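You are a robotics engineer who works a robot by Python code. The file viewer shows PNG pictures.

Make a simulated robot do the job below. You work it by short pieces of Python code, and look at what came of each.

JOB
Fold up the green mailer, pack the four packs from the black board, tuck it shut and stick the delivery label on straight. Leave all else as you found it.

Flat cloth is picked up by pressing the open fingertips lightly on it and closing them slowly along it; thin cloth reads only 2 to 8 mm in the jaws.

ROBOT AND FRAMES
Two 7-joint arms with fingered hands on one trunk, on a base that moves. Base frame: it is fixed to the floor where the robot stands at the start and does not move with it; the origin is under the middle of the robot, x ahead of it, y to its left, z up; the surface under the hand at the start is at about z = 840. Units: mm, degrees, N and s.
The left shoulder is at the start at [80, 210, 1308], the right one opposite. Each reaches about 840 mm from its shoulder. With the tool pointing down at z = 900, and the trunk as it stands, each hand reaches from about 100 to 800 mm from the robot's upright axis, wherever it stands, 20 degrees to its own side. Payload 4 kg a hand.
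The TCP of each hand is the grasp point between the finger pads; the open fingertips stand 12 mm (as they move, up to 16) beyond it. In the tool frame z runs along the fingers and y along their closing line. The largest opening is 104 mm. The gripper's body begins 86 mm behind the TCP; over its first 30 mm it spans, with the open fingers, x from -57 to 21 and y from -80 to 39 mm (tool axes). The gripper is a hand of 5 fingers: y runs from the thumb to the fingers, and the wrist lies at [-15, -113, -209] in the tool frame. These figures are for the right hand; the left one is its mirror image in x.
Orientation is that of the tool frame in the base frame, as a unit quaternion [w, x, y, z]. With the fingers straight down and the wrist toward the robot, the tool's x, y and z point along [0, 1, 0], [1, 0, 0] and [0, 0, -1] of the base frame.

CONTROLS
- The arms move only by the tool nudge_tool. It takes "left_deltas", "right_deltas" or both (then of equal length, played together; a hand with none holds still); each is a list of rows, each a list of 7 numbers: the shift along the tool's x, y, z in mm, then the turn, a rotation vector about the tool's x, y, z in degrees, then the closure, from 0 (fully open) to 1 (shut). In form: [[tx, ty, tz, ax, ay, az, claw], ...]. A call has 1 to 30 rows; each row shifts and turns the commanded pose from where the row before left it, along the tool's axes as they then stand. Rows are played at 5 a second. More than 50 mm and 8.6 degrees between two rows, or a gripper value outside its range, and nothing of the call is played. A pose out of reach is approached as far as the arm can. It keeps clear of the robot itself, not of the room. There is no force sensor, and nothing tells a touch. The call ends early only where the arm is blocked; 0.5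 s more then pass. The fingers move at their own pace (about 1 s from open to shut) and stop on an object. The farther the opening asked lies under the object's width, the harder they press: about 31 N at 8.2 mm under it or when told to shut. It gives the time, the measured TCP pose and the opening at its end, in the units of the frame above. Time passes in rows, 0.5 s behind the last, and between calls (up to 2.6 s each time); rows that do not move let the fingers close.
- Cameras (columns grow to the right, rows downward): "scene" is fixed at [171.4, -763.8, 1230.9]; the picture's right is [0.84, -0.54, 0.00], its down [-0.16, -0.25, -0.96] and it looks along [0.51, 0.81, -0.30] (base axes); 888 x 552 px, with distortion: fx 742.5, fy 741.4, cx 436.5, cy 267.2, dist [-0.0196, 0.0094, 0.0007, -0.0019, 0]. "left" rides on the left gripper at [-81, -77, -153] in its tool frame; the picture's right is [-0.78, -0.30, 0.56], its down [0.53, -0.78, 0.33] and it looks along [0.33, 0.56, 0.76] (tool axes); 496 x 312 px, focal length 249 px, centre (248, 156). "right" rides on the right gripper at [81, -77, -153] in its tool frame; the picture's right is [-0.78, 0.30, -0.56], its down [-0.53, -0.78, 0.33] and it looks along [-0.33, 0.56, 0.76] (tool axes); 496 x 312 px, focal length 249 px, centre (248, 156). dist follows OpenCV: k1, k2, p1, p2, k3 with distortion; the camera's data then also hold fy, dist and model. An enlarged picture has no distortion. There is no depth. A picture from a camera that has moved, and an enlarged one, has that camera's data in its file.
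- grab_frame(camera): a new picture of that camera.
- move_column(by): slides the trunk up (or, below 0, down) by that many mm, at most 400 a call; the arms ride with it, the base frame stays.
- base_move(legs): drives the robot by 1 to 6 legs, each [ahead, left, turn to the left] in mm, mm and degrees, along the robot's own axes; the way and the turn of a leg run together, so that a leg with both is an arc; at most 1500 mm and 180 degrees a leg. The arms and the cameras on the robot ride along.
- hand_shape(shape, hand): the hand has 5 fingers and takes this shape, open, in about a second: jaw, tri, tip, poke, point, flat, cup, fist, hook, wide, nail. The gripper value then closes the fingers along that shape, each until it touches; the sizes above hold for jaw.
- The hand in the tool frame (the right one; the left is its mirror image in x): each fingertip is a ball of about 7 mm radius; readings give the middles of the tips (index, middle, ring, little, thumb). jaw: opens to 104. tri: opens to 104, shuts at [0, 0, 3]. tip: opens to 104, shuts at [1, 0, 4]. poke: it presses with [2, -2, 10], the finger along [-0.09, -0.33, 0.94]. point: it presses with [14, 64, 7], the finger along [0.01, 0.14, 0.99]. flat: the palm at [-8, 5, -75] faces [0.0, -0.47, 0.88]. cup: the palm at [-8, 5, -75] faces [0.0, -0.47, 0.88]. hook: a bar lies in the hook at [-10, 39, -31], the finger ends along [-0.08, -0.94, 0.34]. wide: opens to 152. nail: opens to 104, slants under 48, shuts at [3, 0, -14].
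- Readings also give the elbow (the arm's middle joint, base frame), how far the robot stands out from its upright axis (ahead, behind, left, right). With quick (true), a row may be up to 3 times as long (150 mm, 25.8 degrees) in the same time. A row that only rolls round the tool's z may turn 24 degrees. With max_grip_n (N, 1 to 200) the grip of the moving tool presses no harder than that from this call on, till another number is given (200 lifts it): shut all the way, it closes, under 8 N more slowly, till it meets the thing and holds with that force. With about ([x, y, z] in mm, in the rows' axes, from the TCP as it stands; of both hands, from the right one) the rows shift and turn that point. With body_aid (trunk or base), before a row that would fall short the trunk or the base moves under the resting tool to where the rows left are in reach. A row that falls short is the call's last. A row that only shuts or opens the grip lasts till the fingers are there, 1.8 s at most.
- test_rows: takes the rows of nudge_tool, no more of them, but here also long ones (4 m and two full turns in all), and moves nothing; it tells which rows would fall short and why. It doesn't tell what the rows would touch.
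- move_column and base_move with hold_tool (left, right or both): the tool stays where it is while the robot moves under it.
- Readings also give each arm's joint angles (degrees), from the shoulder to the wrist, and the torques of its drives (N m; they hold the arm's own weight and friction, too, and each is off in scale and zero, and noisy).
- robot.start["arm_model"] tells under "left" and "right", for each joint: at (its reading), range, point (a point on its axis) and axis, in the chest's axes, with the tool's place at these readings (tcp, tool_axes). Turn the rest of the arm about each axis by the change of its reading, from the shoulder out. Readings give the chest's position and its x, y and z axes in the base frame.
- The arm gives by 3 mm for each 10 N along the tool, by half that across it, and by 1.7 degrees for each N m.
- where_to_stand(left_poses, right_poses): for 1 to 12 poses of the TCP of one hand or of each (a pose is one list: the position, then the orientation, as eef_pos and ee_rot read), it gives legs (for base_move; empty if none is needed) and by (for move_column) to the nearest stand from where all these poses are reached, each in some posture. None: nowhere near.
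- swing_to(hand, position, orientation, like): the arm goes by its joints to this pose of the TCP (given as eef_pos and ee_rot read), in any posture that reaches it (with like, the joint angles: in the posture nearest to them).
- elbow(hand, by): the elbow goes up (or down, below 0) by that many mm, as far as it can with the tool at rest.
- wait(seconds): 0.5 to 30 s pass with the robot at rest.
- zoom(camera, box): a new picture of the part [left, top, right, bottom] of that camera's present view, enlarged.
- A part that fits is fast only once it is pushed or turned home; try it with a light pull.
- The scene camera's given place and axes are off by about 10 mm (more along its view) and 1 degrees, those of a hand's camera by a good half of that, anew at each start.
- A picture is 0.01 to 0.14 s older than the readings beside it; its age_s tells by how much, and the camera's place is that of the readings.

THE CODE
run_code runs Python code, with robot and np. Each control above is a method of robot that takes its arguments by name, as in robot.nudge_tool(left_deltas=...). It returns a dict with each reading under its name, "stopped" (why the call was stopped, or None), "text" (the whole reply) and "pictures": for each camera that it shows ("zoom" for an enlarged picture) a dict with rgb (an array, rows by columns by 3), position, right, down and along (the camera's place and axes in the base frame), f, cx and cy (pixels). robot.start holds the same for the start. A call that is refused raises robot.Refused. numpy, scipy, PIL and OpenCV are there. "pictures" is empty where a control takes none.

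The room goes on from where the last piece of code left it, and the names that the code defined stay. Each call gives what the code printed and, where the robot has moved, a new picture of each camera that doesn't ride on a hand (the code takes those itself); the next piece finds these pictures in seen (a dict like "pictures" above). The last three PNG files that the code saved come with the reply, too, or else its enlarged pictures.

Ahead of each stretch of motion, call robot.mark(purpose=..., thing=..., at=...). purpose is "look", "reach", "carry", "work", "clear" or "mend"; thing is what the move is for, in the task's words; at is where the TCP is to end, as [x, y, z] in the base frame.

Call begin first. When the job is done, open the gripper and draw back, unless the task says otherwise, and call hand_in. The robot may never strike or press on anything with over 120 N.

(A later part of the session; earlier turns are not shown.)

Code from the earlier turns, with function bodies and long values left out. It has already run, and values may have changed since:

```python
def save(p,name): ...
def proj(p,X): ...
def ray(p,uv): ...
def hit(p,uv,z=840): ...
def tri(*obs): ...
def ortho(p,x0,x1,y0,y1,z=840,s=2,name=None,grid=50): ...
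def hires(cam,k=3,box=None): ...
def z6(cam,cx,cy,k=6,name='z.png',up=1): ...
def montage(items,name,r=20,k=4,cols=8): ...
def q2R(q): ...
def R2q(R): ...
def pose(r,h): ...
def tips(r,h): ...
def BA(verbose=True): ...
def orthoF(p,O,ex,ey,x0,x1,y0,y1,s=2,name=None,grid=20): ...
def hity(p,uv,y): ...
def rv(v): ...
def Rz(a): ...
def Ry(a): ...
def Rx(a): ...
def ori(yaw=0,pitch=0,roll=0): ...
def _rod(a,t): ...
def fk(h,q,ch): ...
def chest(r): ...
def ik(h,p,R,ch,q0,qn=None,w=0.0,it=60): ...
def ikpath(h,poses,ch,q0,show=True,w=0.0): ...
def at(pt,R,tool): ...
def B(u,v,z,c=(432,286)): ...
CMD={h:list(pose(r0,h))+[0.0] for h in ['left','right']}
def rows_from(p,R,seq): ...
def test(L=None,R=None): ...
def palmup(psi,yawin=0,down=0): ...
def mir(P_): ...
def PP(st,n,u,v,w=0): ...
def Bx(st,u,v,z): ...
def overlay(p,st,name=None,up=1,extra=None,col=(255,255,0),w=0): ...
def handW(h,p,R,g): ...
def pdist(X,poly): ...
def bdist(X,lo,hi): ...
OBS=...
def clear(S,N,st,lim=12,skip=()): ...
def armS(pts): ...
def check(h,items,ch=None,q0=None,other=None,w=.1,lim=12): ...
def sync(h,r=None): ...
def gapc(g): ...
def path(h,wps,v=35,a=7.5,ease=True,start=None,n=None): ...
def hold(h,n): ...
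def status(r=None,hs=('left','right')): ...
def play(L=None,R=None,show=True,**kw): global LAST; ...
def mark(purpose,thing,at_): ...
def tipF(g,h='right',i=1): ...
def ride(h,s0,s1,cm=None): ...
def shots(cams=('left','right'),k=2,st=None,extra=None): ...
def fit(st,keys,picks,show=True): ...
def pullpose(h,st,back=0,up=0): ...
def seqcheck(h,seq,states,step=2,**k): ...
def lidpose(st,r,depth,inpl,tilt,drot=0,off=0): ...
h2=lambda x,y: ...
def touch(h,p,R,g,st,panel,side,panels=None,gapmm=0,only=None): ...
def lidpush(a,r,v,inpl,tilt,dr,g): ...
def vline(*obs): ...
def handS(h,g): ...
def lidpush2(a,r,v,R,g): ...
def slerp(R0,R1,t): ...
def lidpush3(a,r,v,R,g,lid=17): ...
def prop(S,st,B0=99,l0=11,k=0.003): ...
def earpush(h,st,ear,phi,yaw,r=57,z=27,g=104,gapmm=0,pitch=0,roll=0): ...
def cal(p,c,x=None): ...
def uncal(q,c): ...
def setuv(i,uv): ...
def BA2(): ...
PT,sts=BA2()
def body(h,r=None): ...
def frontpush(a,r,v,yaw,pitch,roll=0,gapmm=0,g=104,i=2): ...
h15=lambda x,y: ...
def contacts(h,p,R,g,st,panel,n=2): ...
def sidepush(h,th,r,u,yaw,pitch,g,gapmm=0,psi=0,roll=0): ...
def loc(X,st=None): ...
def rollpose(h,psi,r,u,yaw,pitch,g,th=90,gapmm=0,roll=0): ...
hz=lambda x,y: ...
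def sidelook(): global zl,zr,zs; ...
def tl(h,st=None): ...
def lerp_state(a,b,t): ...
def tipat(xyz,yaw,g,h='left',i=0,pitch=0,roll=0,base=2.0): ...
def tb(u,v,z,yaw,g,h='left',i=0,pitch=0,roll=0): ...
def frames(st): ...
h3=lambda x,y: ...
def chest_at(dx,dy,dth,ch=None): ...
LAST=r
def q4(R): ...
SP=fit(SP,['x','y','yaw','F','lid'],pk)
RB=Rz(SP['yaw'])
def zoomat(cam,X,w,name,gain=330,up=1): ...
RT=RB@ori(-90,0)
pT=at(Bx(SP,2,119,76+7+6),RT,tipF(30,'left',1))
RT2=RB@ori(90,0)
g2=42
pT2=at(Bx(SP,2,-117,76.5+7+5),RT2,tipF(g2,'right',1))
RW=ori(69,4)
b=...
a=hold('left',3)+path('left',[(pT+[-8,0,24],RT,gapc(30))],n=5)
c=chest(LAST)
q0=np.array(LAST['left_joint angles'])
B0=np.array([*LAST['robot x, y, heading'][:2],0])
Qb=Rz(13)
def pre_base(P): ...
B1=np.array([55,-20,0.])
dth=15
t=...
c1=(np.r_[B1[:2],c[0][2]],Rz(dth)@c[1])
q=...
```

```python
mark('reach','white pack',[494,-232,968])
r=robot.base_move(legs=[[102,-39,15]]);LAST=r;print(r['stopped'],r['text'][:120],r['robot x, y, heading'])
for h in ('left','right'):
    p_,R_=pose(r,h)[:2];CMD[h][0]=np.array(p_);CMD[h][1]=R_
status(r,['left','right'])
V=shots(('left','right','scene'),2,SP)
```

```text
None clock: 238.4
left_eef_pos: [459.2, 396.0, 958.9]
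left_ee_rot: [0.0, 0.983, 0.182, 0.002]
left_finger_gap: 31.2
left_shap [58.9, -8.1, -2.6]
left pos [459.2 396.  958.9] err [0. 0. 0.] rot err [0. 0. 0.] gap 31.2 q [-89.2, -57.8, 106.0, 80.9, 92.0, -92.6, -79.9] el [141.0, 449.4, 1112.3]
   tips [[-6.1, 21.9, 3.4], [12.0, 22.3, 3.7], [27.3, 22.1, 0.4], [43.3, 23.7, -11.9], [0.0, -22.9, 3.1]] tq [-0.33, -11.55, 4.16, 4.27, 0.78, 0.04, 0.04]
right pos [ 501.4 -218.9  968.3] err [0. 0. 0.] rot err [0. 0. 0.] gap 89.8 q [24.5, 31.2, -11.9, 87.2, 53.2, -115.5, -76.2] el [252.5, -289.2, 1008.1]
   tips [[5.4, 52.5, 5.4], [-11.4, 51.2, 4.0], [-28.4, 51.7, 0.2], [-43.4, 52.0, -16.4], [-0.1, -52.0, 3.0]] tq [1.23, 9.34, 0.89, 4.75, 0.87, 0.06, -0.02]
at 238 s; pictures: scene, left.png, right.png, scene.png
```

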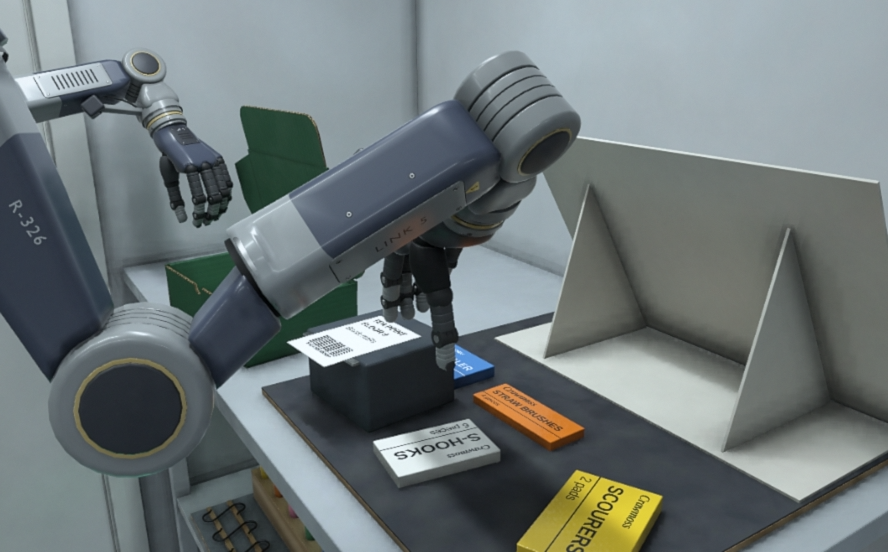

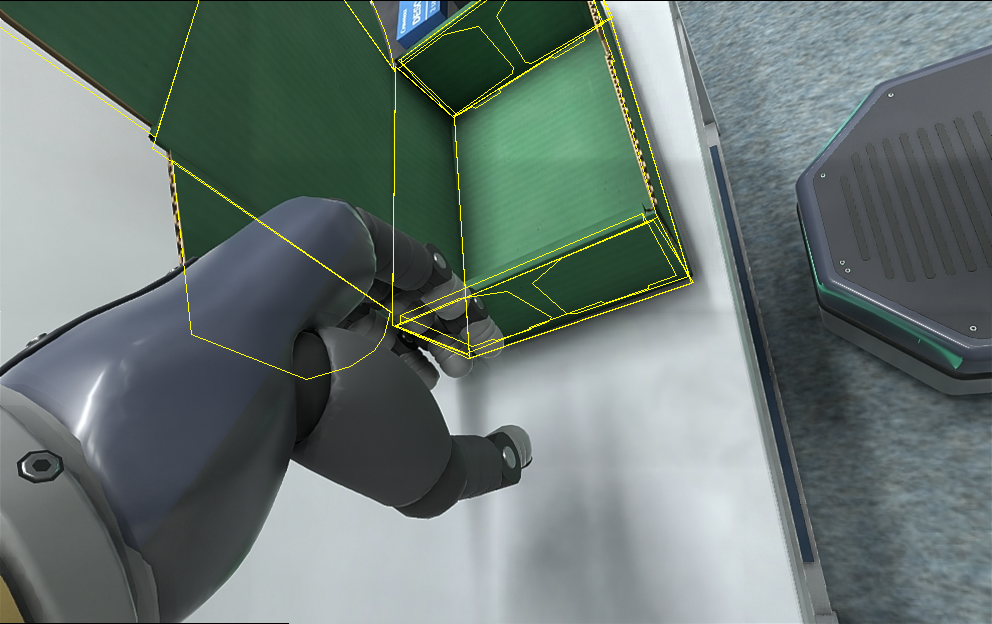

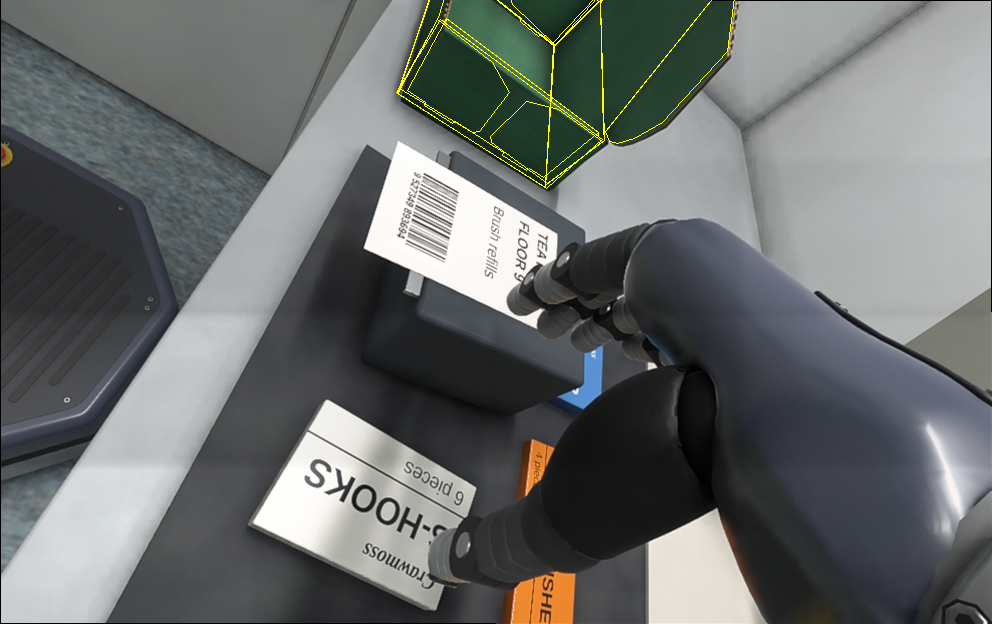

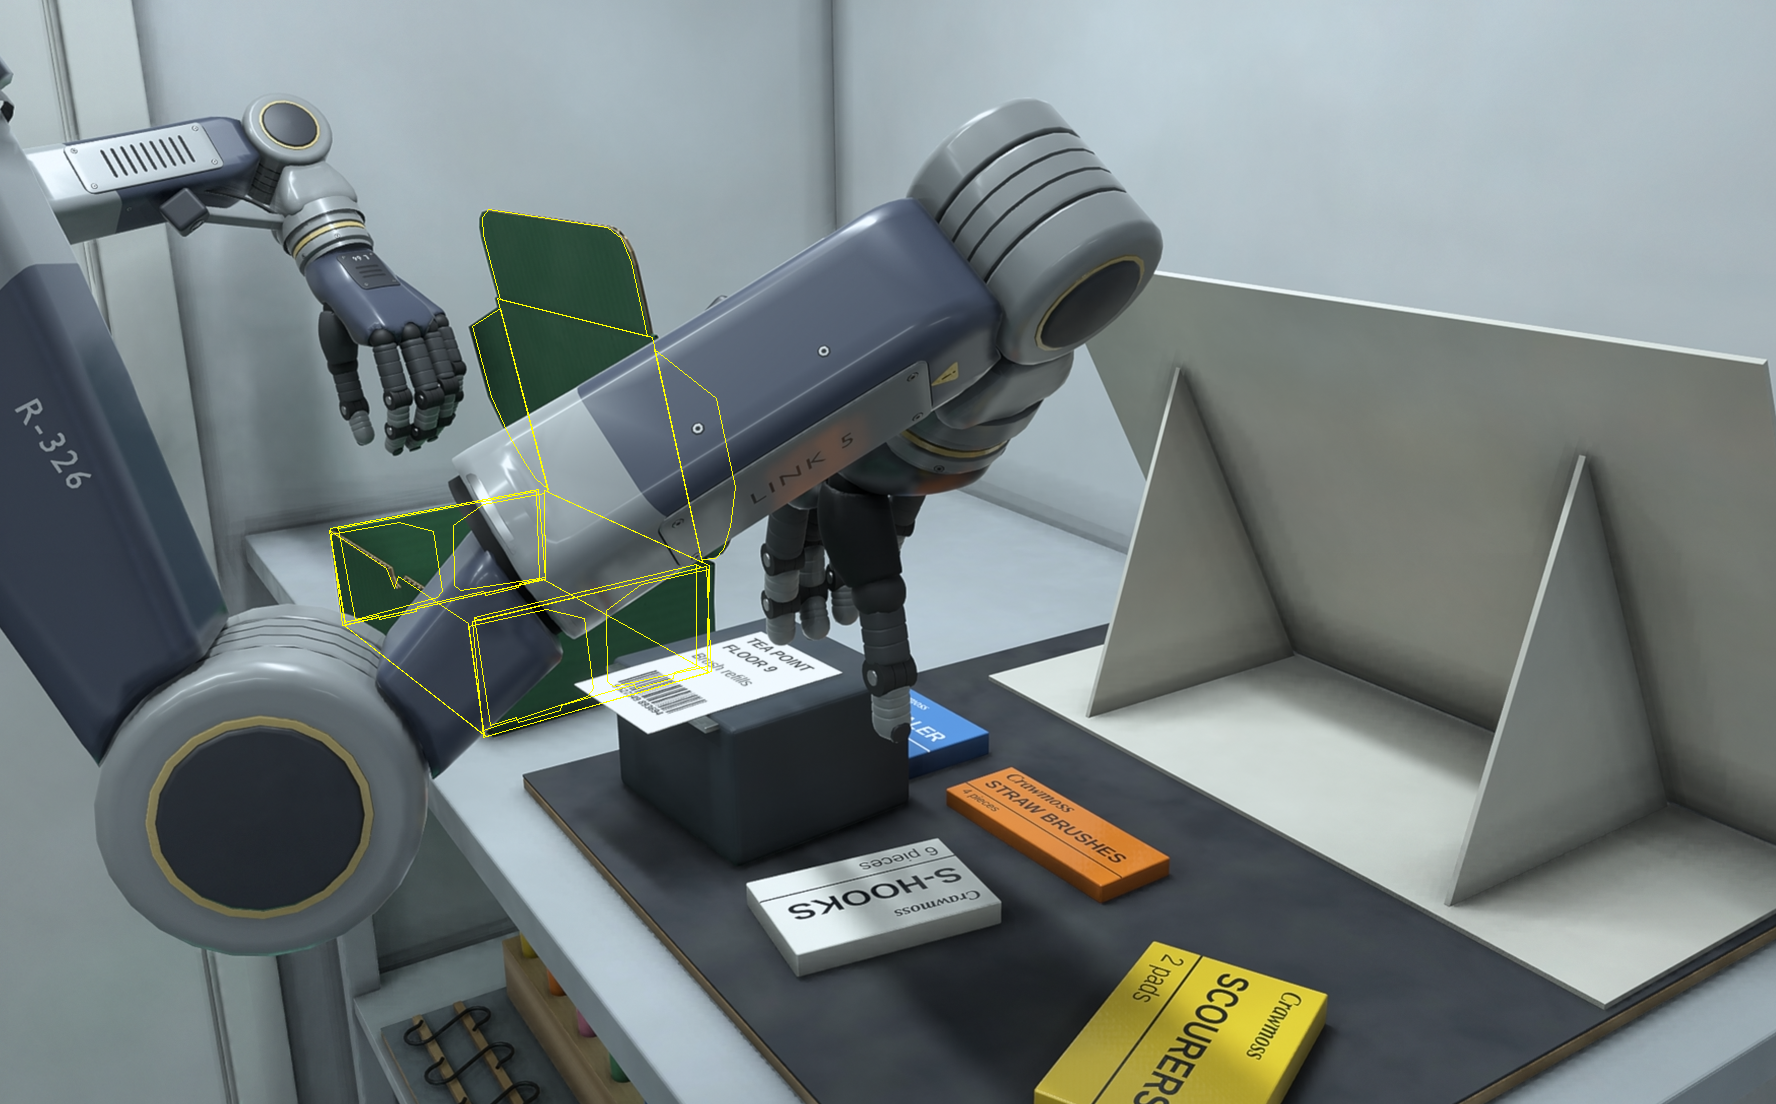

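```python
shots(['scene','left','right'],2,SP)
```

```text
at 238 s; pictures: scene.png, left.png, right.png
```

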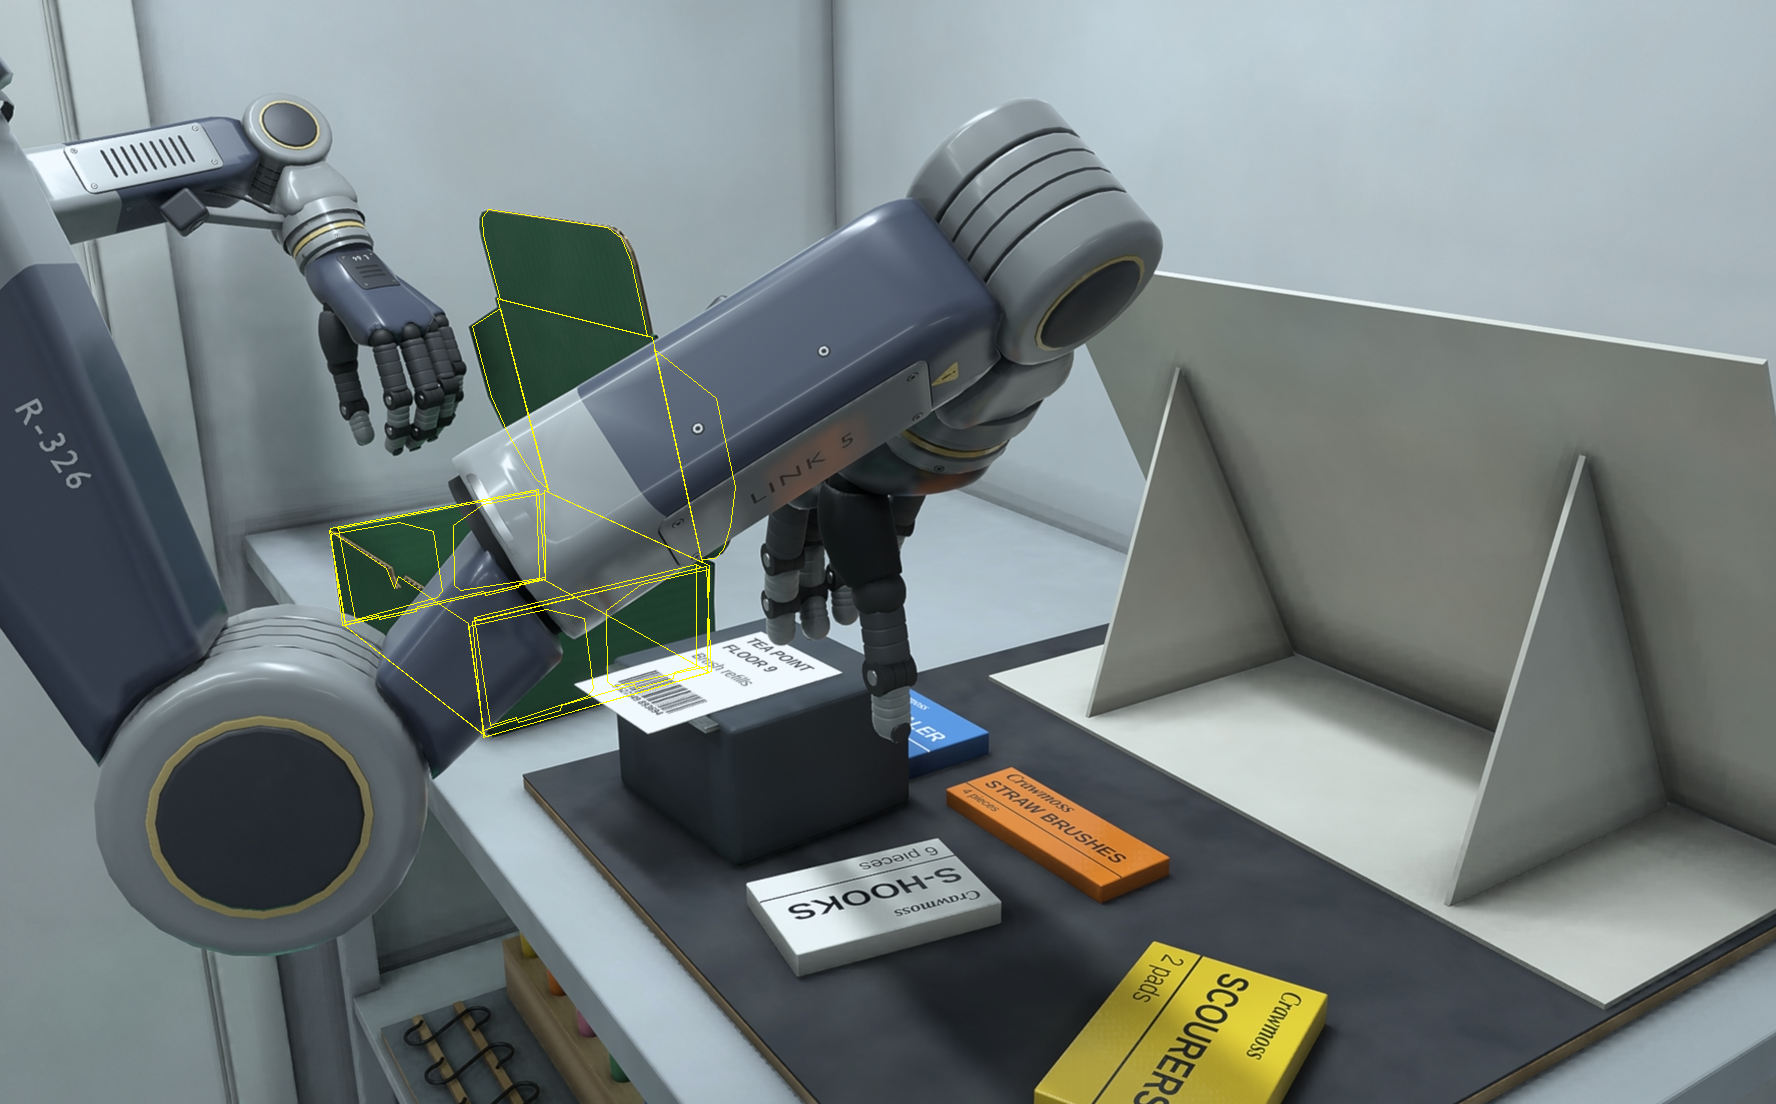

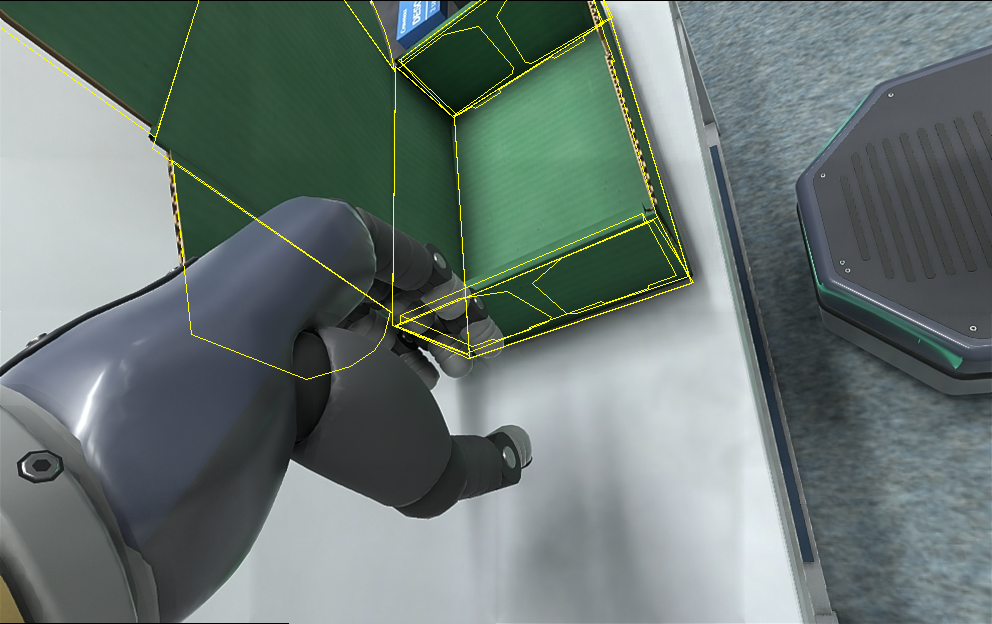

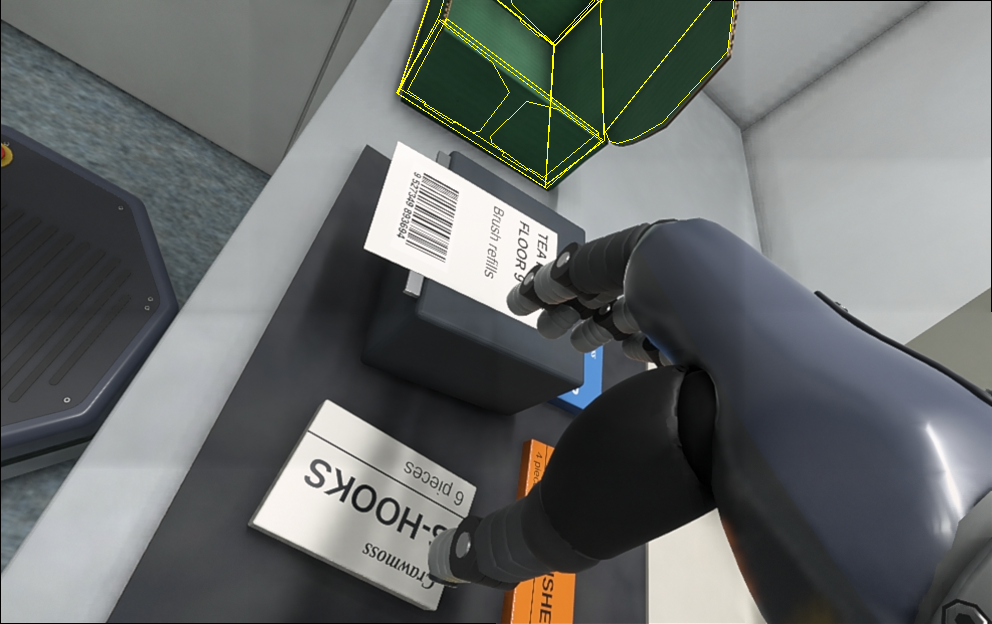

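```python
V=shots(['scene','left','right'],2,None)
S,Rr=V['scene'],V['right']
for a,b in [((938,839),(476,487)),((746,883),(327,400)),((798,957),(250,522)),((1001,904),(432,605))]:
    print(tri((S,a),(Rr,b)), hit(S,a,860),hit(Rr,b,860))
for k in ['wh_1','wh_2','wh_3','wh_4','lab_bl','lab_br','lab_tl','lab_tr','or_tl','or_br','blue_l','blue_r']:
    print(k,PT[k].round(1),proj(S,PT[k]).round(0),proj(Rr,PT[k]).round(0))
print(OBS)
status()
```

```text
(array([ 558.74381673, -216.40601301,  860.9072693 ]), [np.float64(0.0), np.float64(0.0)]) [ 559.62180365 -215.06369506  860.        ] [ 559.33412215 -216.1197395   860.        ]
(array([ 460.50440054, -202.83607941,  861.66749942]), [np.float64(0.8), np.float64(0.8)]) [ 461.07874642 -199.96283098  860.        ] [ 461.53592737 -202.53010293  860.        ]
(array([ 451.17427131, -266.09558978,  859.83801686]), [np.float64(0.3), np.float64(0.3)]) [ 451.30621022 -266.392269    860.        ] [ 450.91040904 -266.00975159  860.        ]
(array([ 549.52516929, -278.50125283,  858.59718618]), [np.float64(0.9), np.float64(0.9)]) [ 549.29271068 -280.10997542  860.        ] [ 547.76383244 -278.35352724  860.        ]
wh_1 [ 559.8 -214.6  860.2] [938. 838.] [477. 485.]
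wh_2 [ 550.8 -277.9  859.8] [1001.  901.] [437. 605.]
wh_3 [ 452.5 -264.2  859.8] [798. 954.] [255. 519.]
wh_4 [ 461.5 -199.8  860. ] [747. 883.] [329. 395.]
lab_bl [430.4 -74.4 923.8] [574. 683.] [400. 137.]
lab_br [ 437.2 -150.5  923.8] [648. 733.] [365. 243.]
lab_tl [543.7 -64.2 925. ] [760. 631.] [558. 230.]
lab_tr [ 551.2 -140.6  925.1] [843. 672.] [554. 332.]
or_tl [ 640.2 -169.   858. ] [1011.  768.] [582. 457.]
or_br [ 600.2 -290.4  858.1] [1102.  885.] [509. 653.]
blue_l [648.2 -43.8 862.2] [898. 683.] [604. 316.]
blue_r [ 651.9 -133.1  862.1] [989. 732.] [601. 415.]
{'table': ((381, -520, 800), (980, 594, 840)), 'board': ((419, -470, 840), (960, -8, 848.5)), 'disp': ((461, -166, 840), (583, -44, 925)), 'label': ((429, -151, 920), (470, -70, 926)), 'wall': ((-1000, 604, 0), (2000, 700, 3000)), 'stand': ((745, -470, 840), (980, -44, 1115)), 'standfoot': ((714, -470, 840), (980, -44, 853)), 'handle': ((90, 545, 1000), (265, 610, 1100)), 'frame': ((305, 588, 0), (365, 610, 2000))}
left pos [459.2 396.  958.9] err [0. 0. 0.] rot err [0. 0. 0.] gap 31.2 q [-89.2, -57.8, 106.0, 80.9, 92.0, -92.6, -79.9] el [141.0, 449.4, 1112.3]
   tips [[-6.1, 21.9, 3.4], [12.0, 22.3, 3.7], [27.3, 22.1, 0.4], [43.3, 23.7, -11.9], [0.0, -22.9, 3.1]] tq [-0.33, -11.55, 4.16, 4.27, 0.78, 0.04, 0.04]
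right pos [ 501.4 -218.9  968.3] err [0. 0. 0.] rot err [0. 0. 0.] gap 89.8 q [24.5, 31.2, -11.9, 87.2, 53.2, -115.5, -76.2] el [252.5, -289.2, 1008.1]
   tips [[5.4, 52.5, 5.4], [-11.4, 51.2, 4.0], [-28.4, 51.7, 0.2], [-43.4, 52.0, -16.4], [-0.1, -52.0, 3.0]] tq [1.23, 9.34, 0.89, 4.75, 0.87, 0.06, -0.02]
at 238 s; pictures: scene.png, left.png, right.png
```

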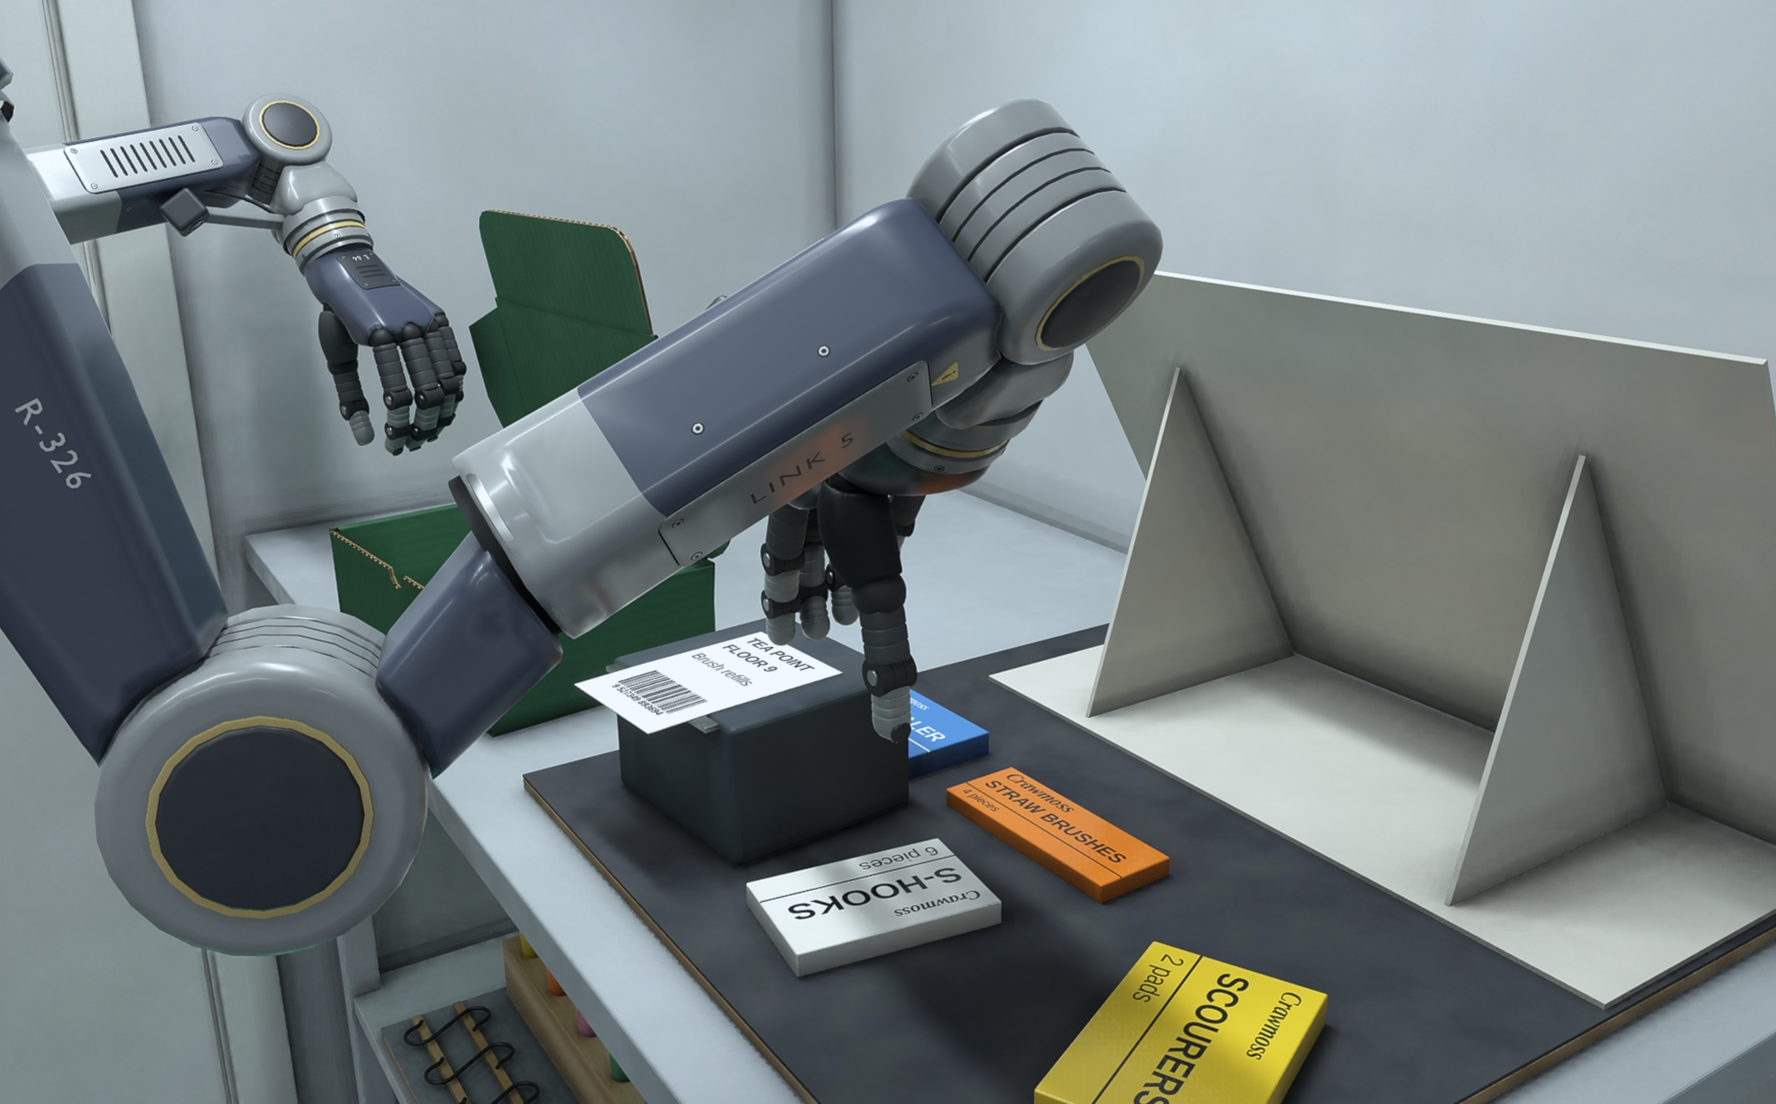

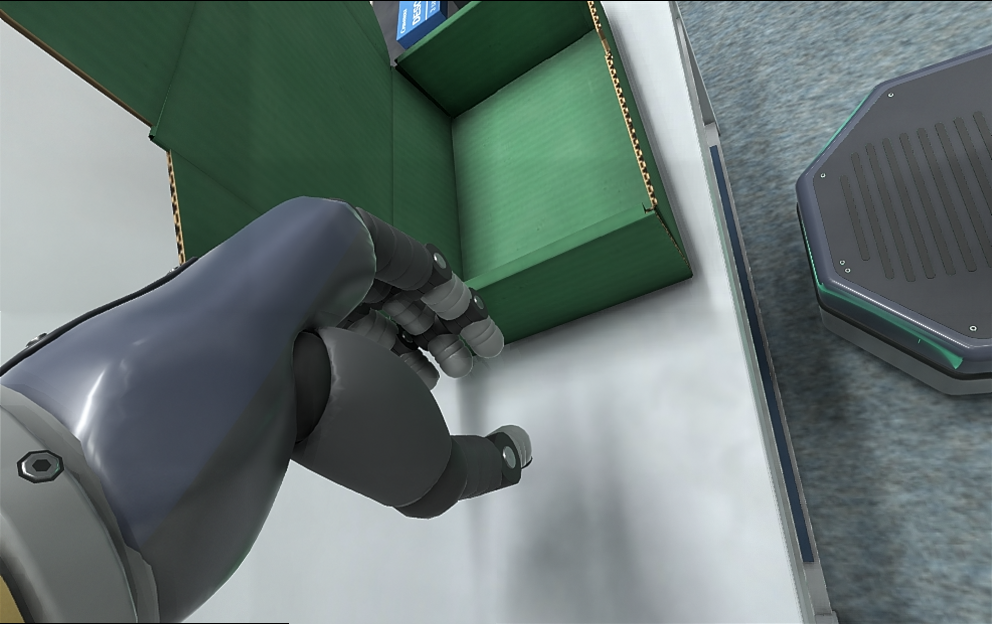

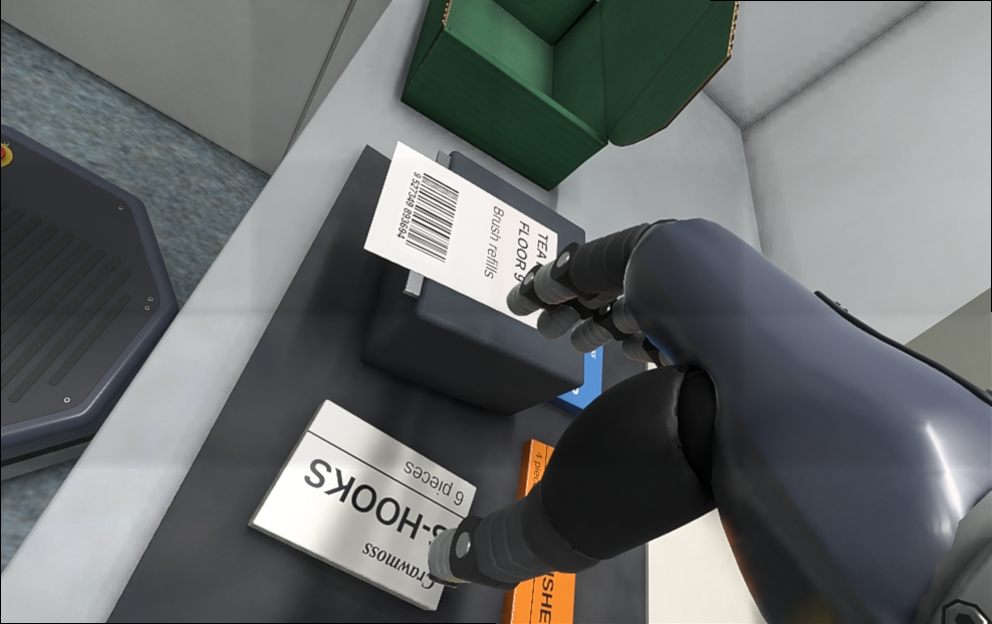

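```python
L_=V['left']
pk=[('base',(-79,124.5,-1.5),L_,(691,273)),('base',(-79,-124.5,-1.5),Rr,(401,100)),('base',(79,-124.5,-1.5),Rr,(549,190)),('base',(77,-115.5,1.5),L_,(453,117)),('base',(77,115.5,1.5),Rr,(555,46))]
SP2=fit(SP,['x','y','yaw'],pk)
print(SP2)
def relyaw(R): 
    y=R[:,1];return np.degrees(np.arctan2(y[1],y[0]))
SP=SP2;RB=Rz(SP['yaw'])
wc=np.array([505.1,-241.0]);Rw=ori(82.1)
g0=82
seq1=path('right',[(np.r_[wc+[0,2],925],ori(82.5,1.5),gapc(g0)),(np.r_[wc,885],Rw,gapc(g0),25),(np.r_[wc,859.8],Rw,gapc(g0),12)])
seqcheck('right',seq1,SP,step=2,w=.0001,lim=14)
st=[seq1[-1][0],Rw,gapc(65)]
RP=RB@ori(90)
def carry(st,pl,zc=950,g=65,RP=RP,uback=-12):
    p0=st[0];pe=Bx(SP,*pl)
    a=Bx(SP,pl[0]+uback,-135,zc-841.5);b=Bx(SP,pl[0]+uback/3,pl[1]-6,zc-841.5-8)
    return path('right',[(p0+[0,0,20],st[1],st[2],12),(np.r_[p0[:2]+[-2,12],zc-12],st[1],st[2],30),(a,RP,st[2],45),(b,RP,st[2],35),(pe+[0,0,25],RP,st[2],25),(pe,RP,st[2],10)],start=st)
seq2=carry(st,(0,-52,14))
o=seqcheck('right',seq2,SP,step=2,w=.0001,lim=16,other=body('left'))
```

```text
{'x': 491.25, 'y': 192.88, 'yaw': 6.73} res mm [3.3 2.8 3.6 3.2 4.1]
{'x': 491.25, 'y': 192.88, 'yaw': 6.73, 'B': 86, 'lid': 14.53, 'BR': 90, 'BL': 90, 'WR': 0, 'F': 87.51, 'FR': 90, 'Ro': 90, 'Rs': 88, 'Ri': 92, 'FL': 90, 'Lo': 90, 'tilt': 0, 'Ls': 88, 'Li': 92}
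0        [  30   32  -20   86   56 -112  -76]  el [ 246 -305 1014] wr [ 504 -352 1160] [] 
2        [  32   29  -21   82   51 -108  -82]  el [ 233 -301 1007] wr [ 504 -358 1122] [] 
4        [  32   27  -22   78   48 -103  -86]  el [ 223 -295 1002] wr [ 504 -356 1088] [] 
6        [  32   26  -22   76   47 -101  -88]  el [ 219 -292 1000] wr [ 504 -356 1071] ['table:mid_tip 10', 'board:mid_tip 2'] 
7        [  31   25  -21   76   47 -101  -89]  el [ 219 -291 1000] wr [ 504 -356 1069] ['table:mid_tip 9', 'board:mid_tip 0'] 
0        [  30   25  -18   76   46 -102  -89]  el [ 221 -286  999] wr [ 504 -356 1071] ['table:mid_tip 10', 'board:mid_tip 2'] other upper-upper 432
2        [  29   26  -18   79   46 -105  -87]  el [ 226 -288 1001] wr [ 504 -355 1091] [] other upper-upper 433
4        [  27   29  -16   85   49 -111  -78]  el [ 241 -292 1008] wr [ 503 -345 1146] [] other upper-upper 435
6        [  22   29  -18   88   49 -110  -74]  el [ 243 -282 1006] wr [ 505 -303 1153] ['disp:mid_tip 7'] other upper-upper 431
8        [  12   29  -21   89   49 -105  -67]  el [ 255 -263 1008] wr [ 513 -219 1157] ['disp:mid_tip 11'] other idx-idx 394
10       [  0  34 -25  83  50 -98 -60]  el [ 281 -237 1019] wr [ 521 -121 1159] ['disp:th_tip 14'] other idx-idx 299
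12       [-11  39 -26  76  49 -91 -55]  el [ 305 -206 1034] wr [ 523  -42 1159] ['lid:palm 13', 'WR:palm 11'] other idx-idx 220
14       [-19  44 -27  67  48 -84 -51]  el [ 319 -174 1049] wr [ 522   22 1153] ['lid:palm 2', 'WR:palm 5', 'T:palm 3'] other idx-idx 158
16       [-21  42 -27  62  48 -78 -55]  el [ 312 -172 1044] wr [ 524   29 1115] ['Ri:th_tip 15', 'lid:wrist 2', 'WR:wrist 1', 'T:wrist 4'] other idx-idx 157
18       [-22  41 -27  57  48 -74 -59]  el [ 306 -171 1039] wr [ 526   30 1080] ['Ri:th_tip 16', 'lid:wrist 6', 'WR:wrist 1', 'T:wrist 14'] other idx-idx 169
20       [-22  40 -26  55  48 -72 -61]  el [ 303 -170 1038] wr [ 526   30 1066] ['base:mid_tip 2', 'Ri:thb 15', 'lid:wrist 9', 'WR:fore -1', 'table:mid_tip 5'] other idx-idx 176
21       [-23  40 -26  54  48 -72 -61]  el [ 302 -169 1037] wr [ 526   30 1065] ['base:mid_tip 1', 'Ri:thb 15', 'lid:wrist 9', 'WR:fore -1', 'table:mid_tip 4'] other idx-idx 176
at 238 s; pictures: none, as the robot has not moved
```

```python
za=zoomat('left',Bx(SP,-60,110,30),110,'a.png',up=2)
zb=zoomat('right',Bx(SP,0,-124,30),140,'b.png',up=2)
overlay(za,SP,'a.png',up=2);overlay(zb,SP,'b.png',up=2)
for rl in (-6,-9):
    Rw=ori(82.1,0,rl);RP=RB@ori(90,0,rl)
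    print('roll',rl,[ (Rw@tipF(65,'right',i)).round(1) for i in (0,1,2,4)])
    st=[np.r_[wc,860],Rw,gapc(65)]
    seq2=carry(st,(-8,-54,14),zc=958,RP=RP,uback=-8)
    o=seqcheck('right',seq2,SP,step=2,w=.0001,lim=18)
```

```text
roll -6 [array([-0.1, 39.9, -4.1]), array([16.7, 37.6, -2.8]), array([32.7, 36.4,  2.9]), array([ -5.3, -40.1,  -2.7])]
0        [ 30  21 -17  81  44 -99 -93]  el [ 203 -276  992] wr [ 483 -353 1071] ['table:idx_tip 11', 'board:idx_tip 2', 'disp:idx 16'] 
2        [  30   22  -16   84   45 -102  -90]  el [ 208 -278  993] wr [ 483 -353 1091] ['disp:idx 16'] 
4        [  28   26  -15   90   47 -109  -82]  el [ 226 -285 1000] wr [ 481 -344 1148] [] 
6        [  24   26  -16   93   48 -109  -78]  el [ 229 -279 1000] wr [ 482 -315 1160] ['disp:idx_tip 14'] 
8        [  16   26  -20   95   47 -105  -71]  el [ 237 -264 1001] wr [ 488 -240 1164] [] 
10       [  4  29 -24  92  47 -98 -63]  el [ 260 -244 1008] wr [ 495 -146 1167] [] 
12       [ -8  35 -27  85  46 -91 -57]  el [ 286 -218 1021] wr [ 498  -63 1168] [] 
14       [-17  39 -28  77  44 -84 -51]  el [ 304 -188 1035] wr [ 495    6 1163] [] 
16       [-19  39 -29  73  44 -79 -52]  el [ 300 -181 1034] wr [ 495   22 1139] ['Rs:th_tip 15', 'Ri:th_tip 14'] 
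18       [-20  36 -29  67  43 -73 -57]  el [ 289 -183 1026] wr [ 496   25 1091] ['FR:th_tip 17', 'Rs:th 16', 'Ri:th_tip 14'] 
20       [-20  35 -28  64  44 -70 -59]  el [ 284 -183 1023] wr [ 496   25 1071] ['base:idx_tip 7', 'FR:th_tip 17', 'Rs:thb 14', 'Ri:thb 13', 'table:idx_tip 10'] 
22       [-21  35 -28  63  44 -69 -60]  el [ 282 -182 1022] wr [ 496   25 1065] ['base:idx_tip 1', 'FR:thb 17', 'Rs:thb 14', 'Ri:thb 13', 'table:idx_tip 4'] 
roll -9 [array([ 0.1, 39.9, -4.4]), array([16.8, 37.5, -2.2]), array([32.5, 36.4,  4.3]), array([ -5.1, -40.1,  -2.7])]
0        [ 30  19 -16  84  44 -98 -95]  el [ 194 -270  989] wr [ 472 -351 1071] ['table:idx_tip 10', 'board:idx_tip 2', 'disp:idx 16'] 
2        [  30   20  -16   86   44 -100  -93]  el [ 199 -273  990] wr [ 472 -351 1091] ['disp:idx 16'] 
4        [  28   24  -15   93   47 -107  -84]  el [ 218 -280  997] wr [ 470 -343 1147] [] 
6        [  25   24  -16   96   47 -107  -80]  el [ 221 -275  997] wr [ 471 -314 1159] ['disp:idx_tip 14'] 
8        [  16   24  -20   97   46 -103  -73]  el [ 228 -262  997] wr [ 477 -240 1164] [] 
10       [  4  27 -25  94  45 -97 -65]  el [ 251 -244 1004] wr [ 484 -147 1166] [] 
12       [ -7  33 -28  88  44 -90 -58]  el [ 278 -220 1017] wr [ 487  -64 1167] [] 
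14       [-17  38 -29  80  42 -82 -52]  el [ 298 -191 1030] wr [ 484    5 1163] [] 
16       [-19  37 -29  75  41 -78 -53]  el [ 294 -185 1029] wr [ 484   21 1138] ['Rs:th_tip 15', 'Ri:th_tip 14'] 
18       [-20  34 -30  69  41 -71 -57]  el [ 282 -186 1021] wr [ 485   23 1091] ['FR:th_tip 17', 'Rs:th 16', 'Ri:th_tip 14'] 
20       [-20  33 -29  67  41 -68 -59]  el [ 277 -187 1018] wr [ 485   23 1070] ['base:idx_tip 7', 'FR:th_tip 17', 'Rs:thb 14', 'Ri:thb 13', 'table:idx_tip 10'] 
22       [-20  33 -29  66  41 -67 -60]  el [ 275 -187 1017] wr [ 485   23 1064] ['base:idx_tip 1', 'FR:thb 16', 'Rs:thb 14', 'Ri:thb 13', 'table:idx_tip 4']
at 238 s; pictures: a.png, b.png
```

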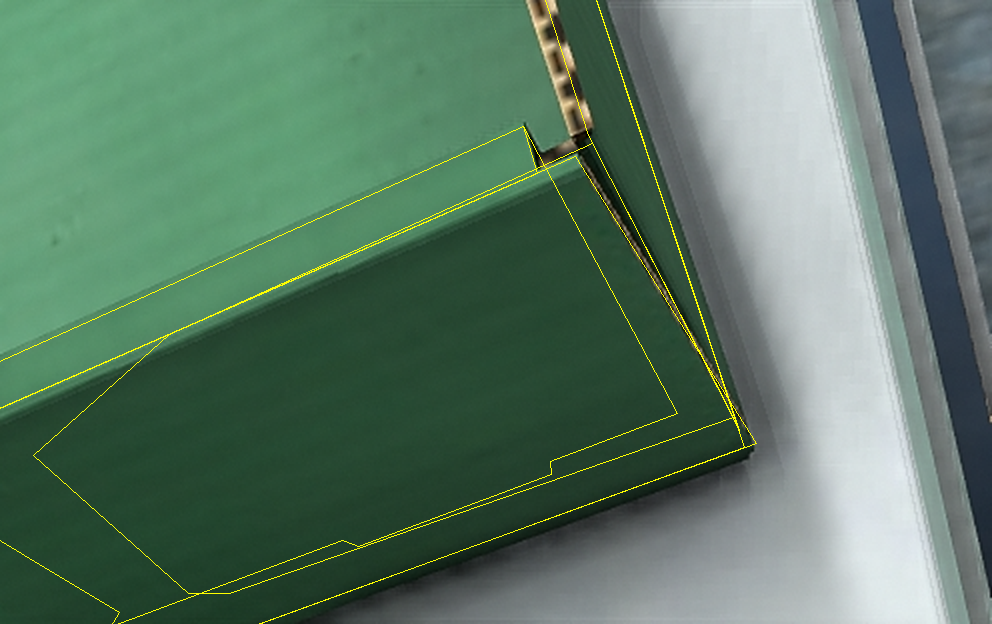

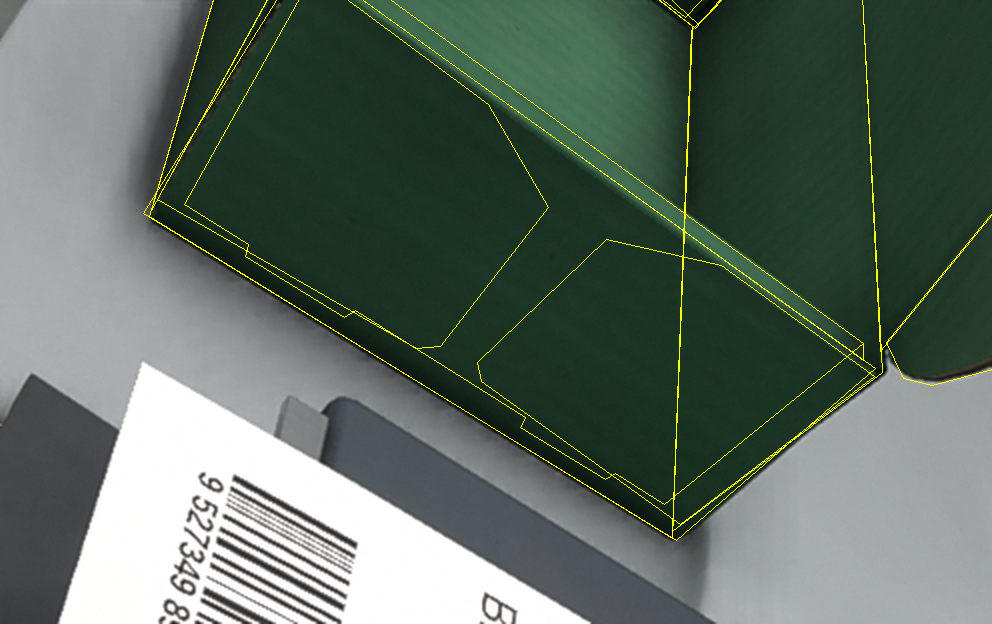

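```python
Rw=ori(82.1,0,-6);RP=RB@ori(90,0,-6)
wg=wc+Rz(82.1)[:2,:2]@np.array([0,4.])   # thumb 4 mm on my side of the middle, fingers spread beyond it
g0=82
seq1=path('right',[(np.r_[wg+[0,1],922],ori(82.5,1,-5),gapc(g0),30),(np.r_[wg,885],Rw,gapc(g0),25),(np.r_[wg,860.3],Rw,gapc(g0),12)])
o=seqcheck('right',seq1,SP,step=2,w=.0001,lim=14)
mark('reach','white pack (S-hooks)',seq1[-1][0])
r=play(R=seq1)
V=shots(['scene','right'],2,None)
```

```text
0        [  31   31  -20   87   56 -112  -76]  el [ 243 -304 1012] wr [ 499 -351 1162] [] 
2        [  33   26  -21   88   50 -106  -84]  el [ 217 -294 1000] wr [ 482 -355 1128] [] 
4        [  34   22  -21   85   46 -101  -90]  el [ 202 -284  993] wr [ 479 -352 1090] [] 
6        [ 34  21 -21  82  45 -99 -92]  el [ 198 -280  991] wr [ 479 -352 1072] ['table:idx_tip 11', 'board:idx_tip 2'] 
7        [ 33  21 -21  82  45 -99 -92]  el [ 198 -280  991] wr [ 479 -352 1070] ['table:idx_tip 9', 'board:idx_tip 0'] 
rows 8 t 240.2 chest [63.2, -7.9, 1279.1] 
right pos [ 500.7 -241.   861.6] err [-0.4 -0.5  1.3] rot err [0.1 0.1 0.2] gap 83.2 q [28.5, 20.0, -14.2, 82.4, 43.1, -100.1, -93.7] el [201.6, -267.3, 991.2]
   tips [[5.3, 47.9, 3.9], [-10.7, 47.9, 4.1], [-26.6, 49.0, 0.9], [-42.9, 50.2, -14.4], [0.1, -48.9, 3.5]] tq [1.01, 8.06, 0.56, 4.43, 0.65, 0.21, -0.11]
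at 240 s; pictures: scene, scene.png, right.png
```

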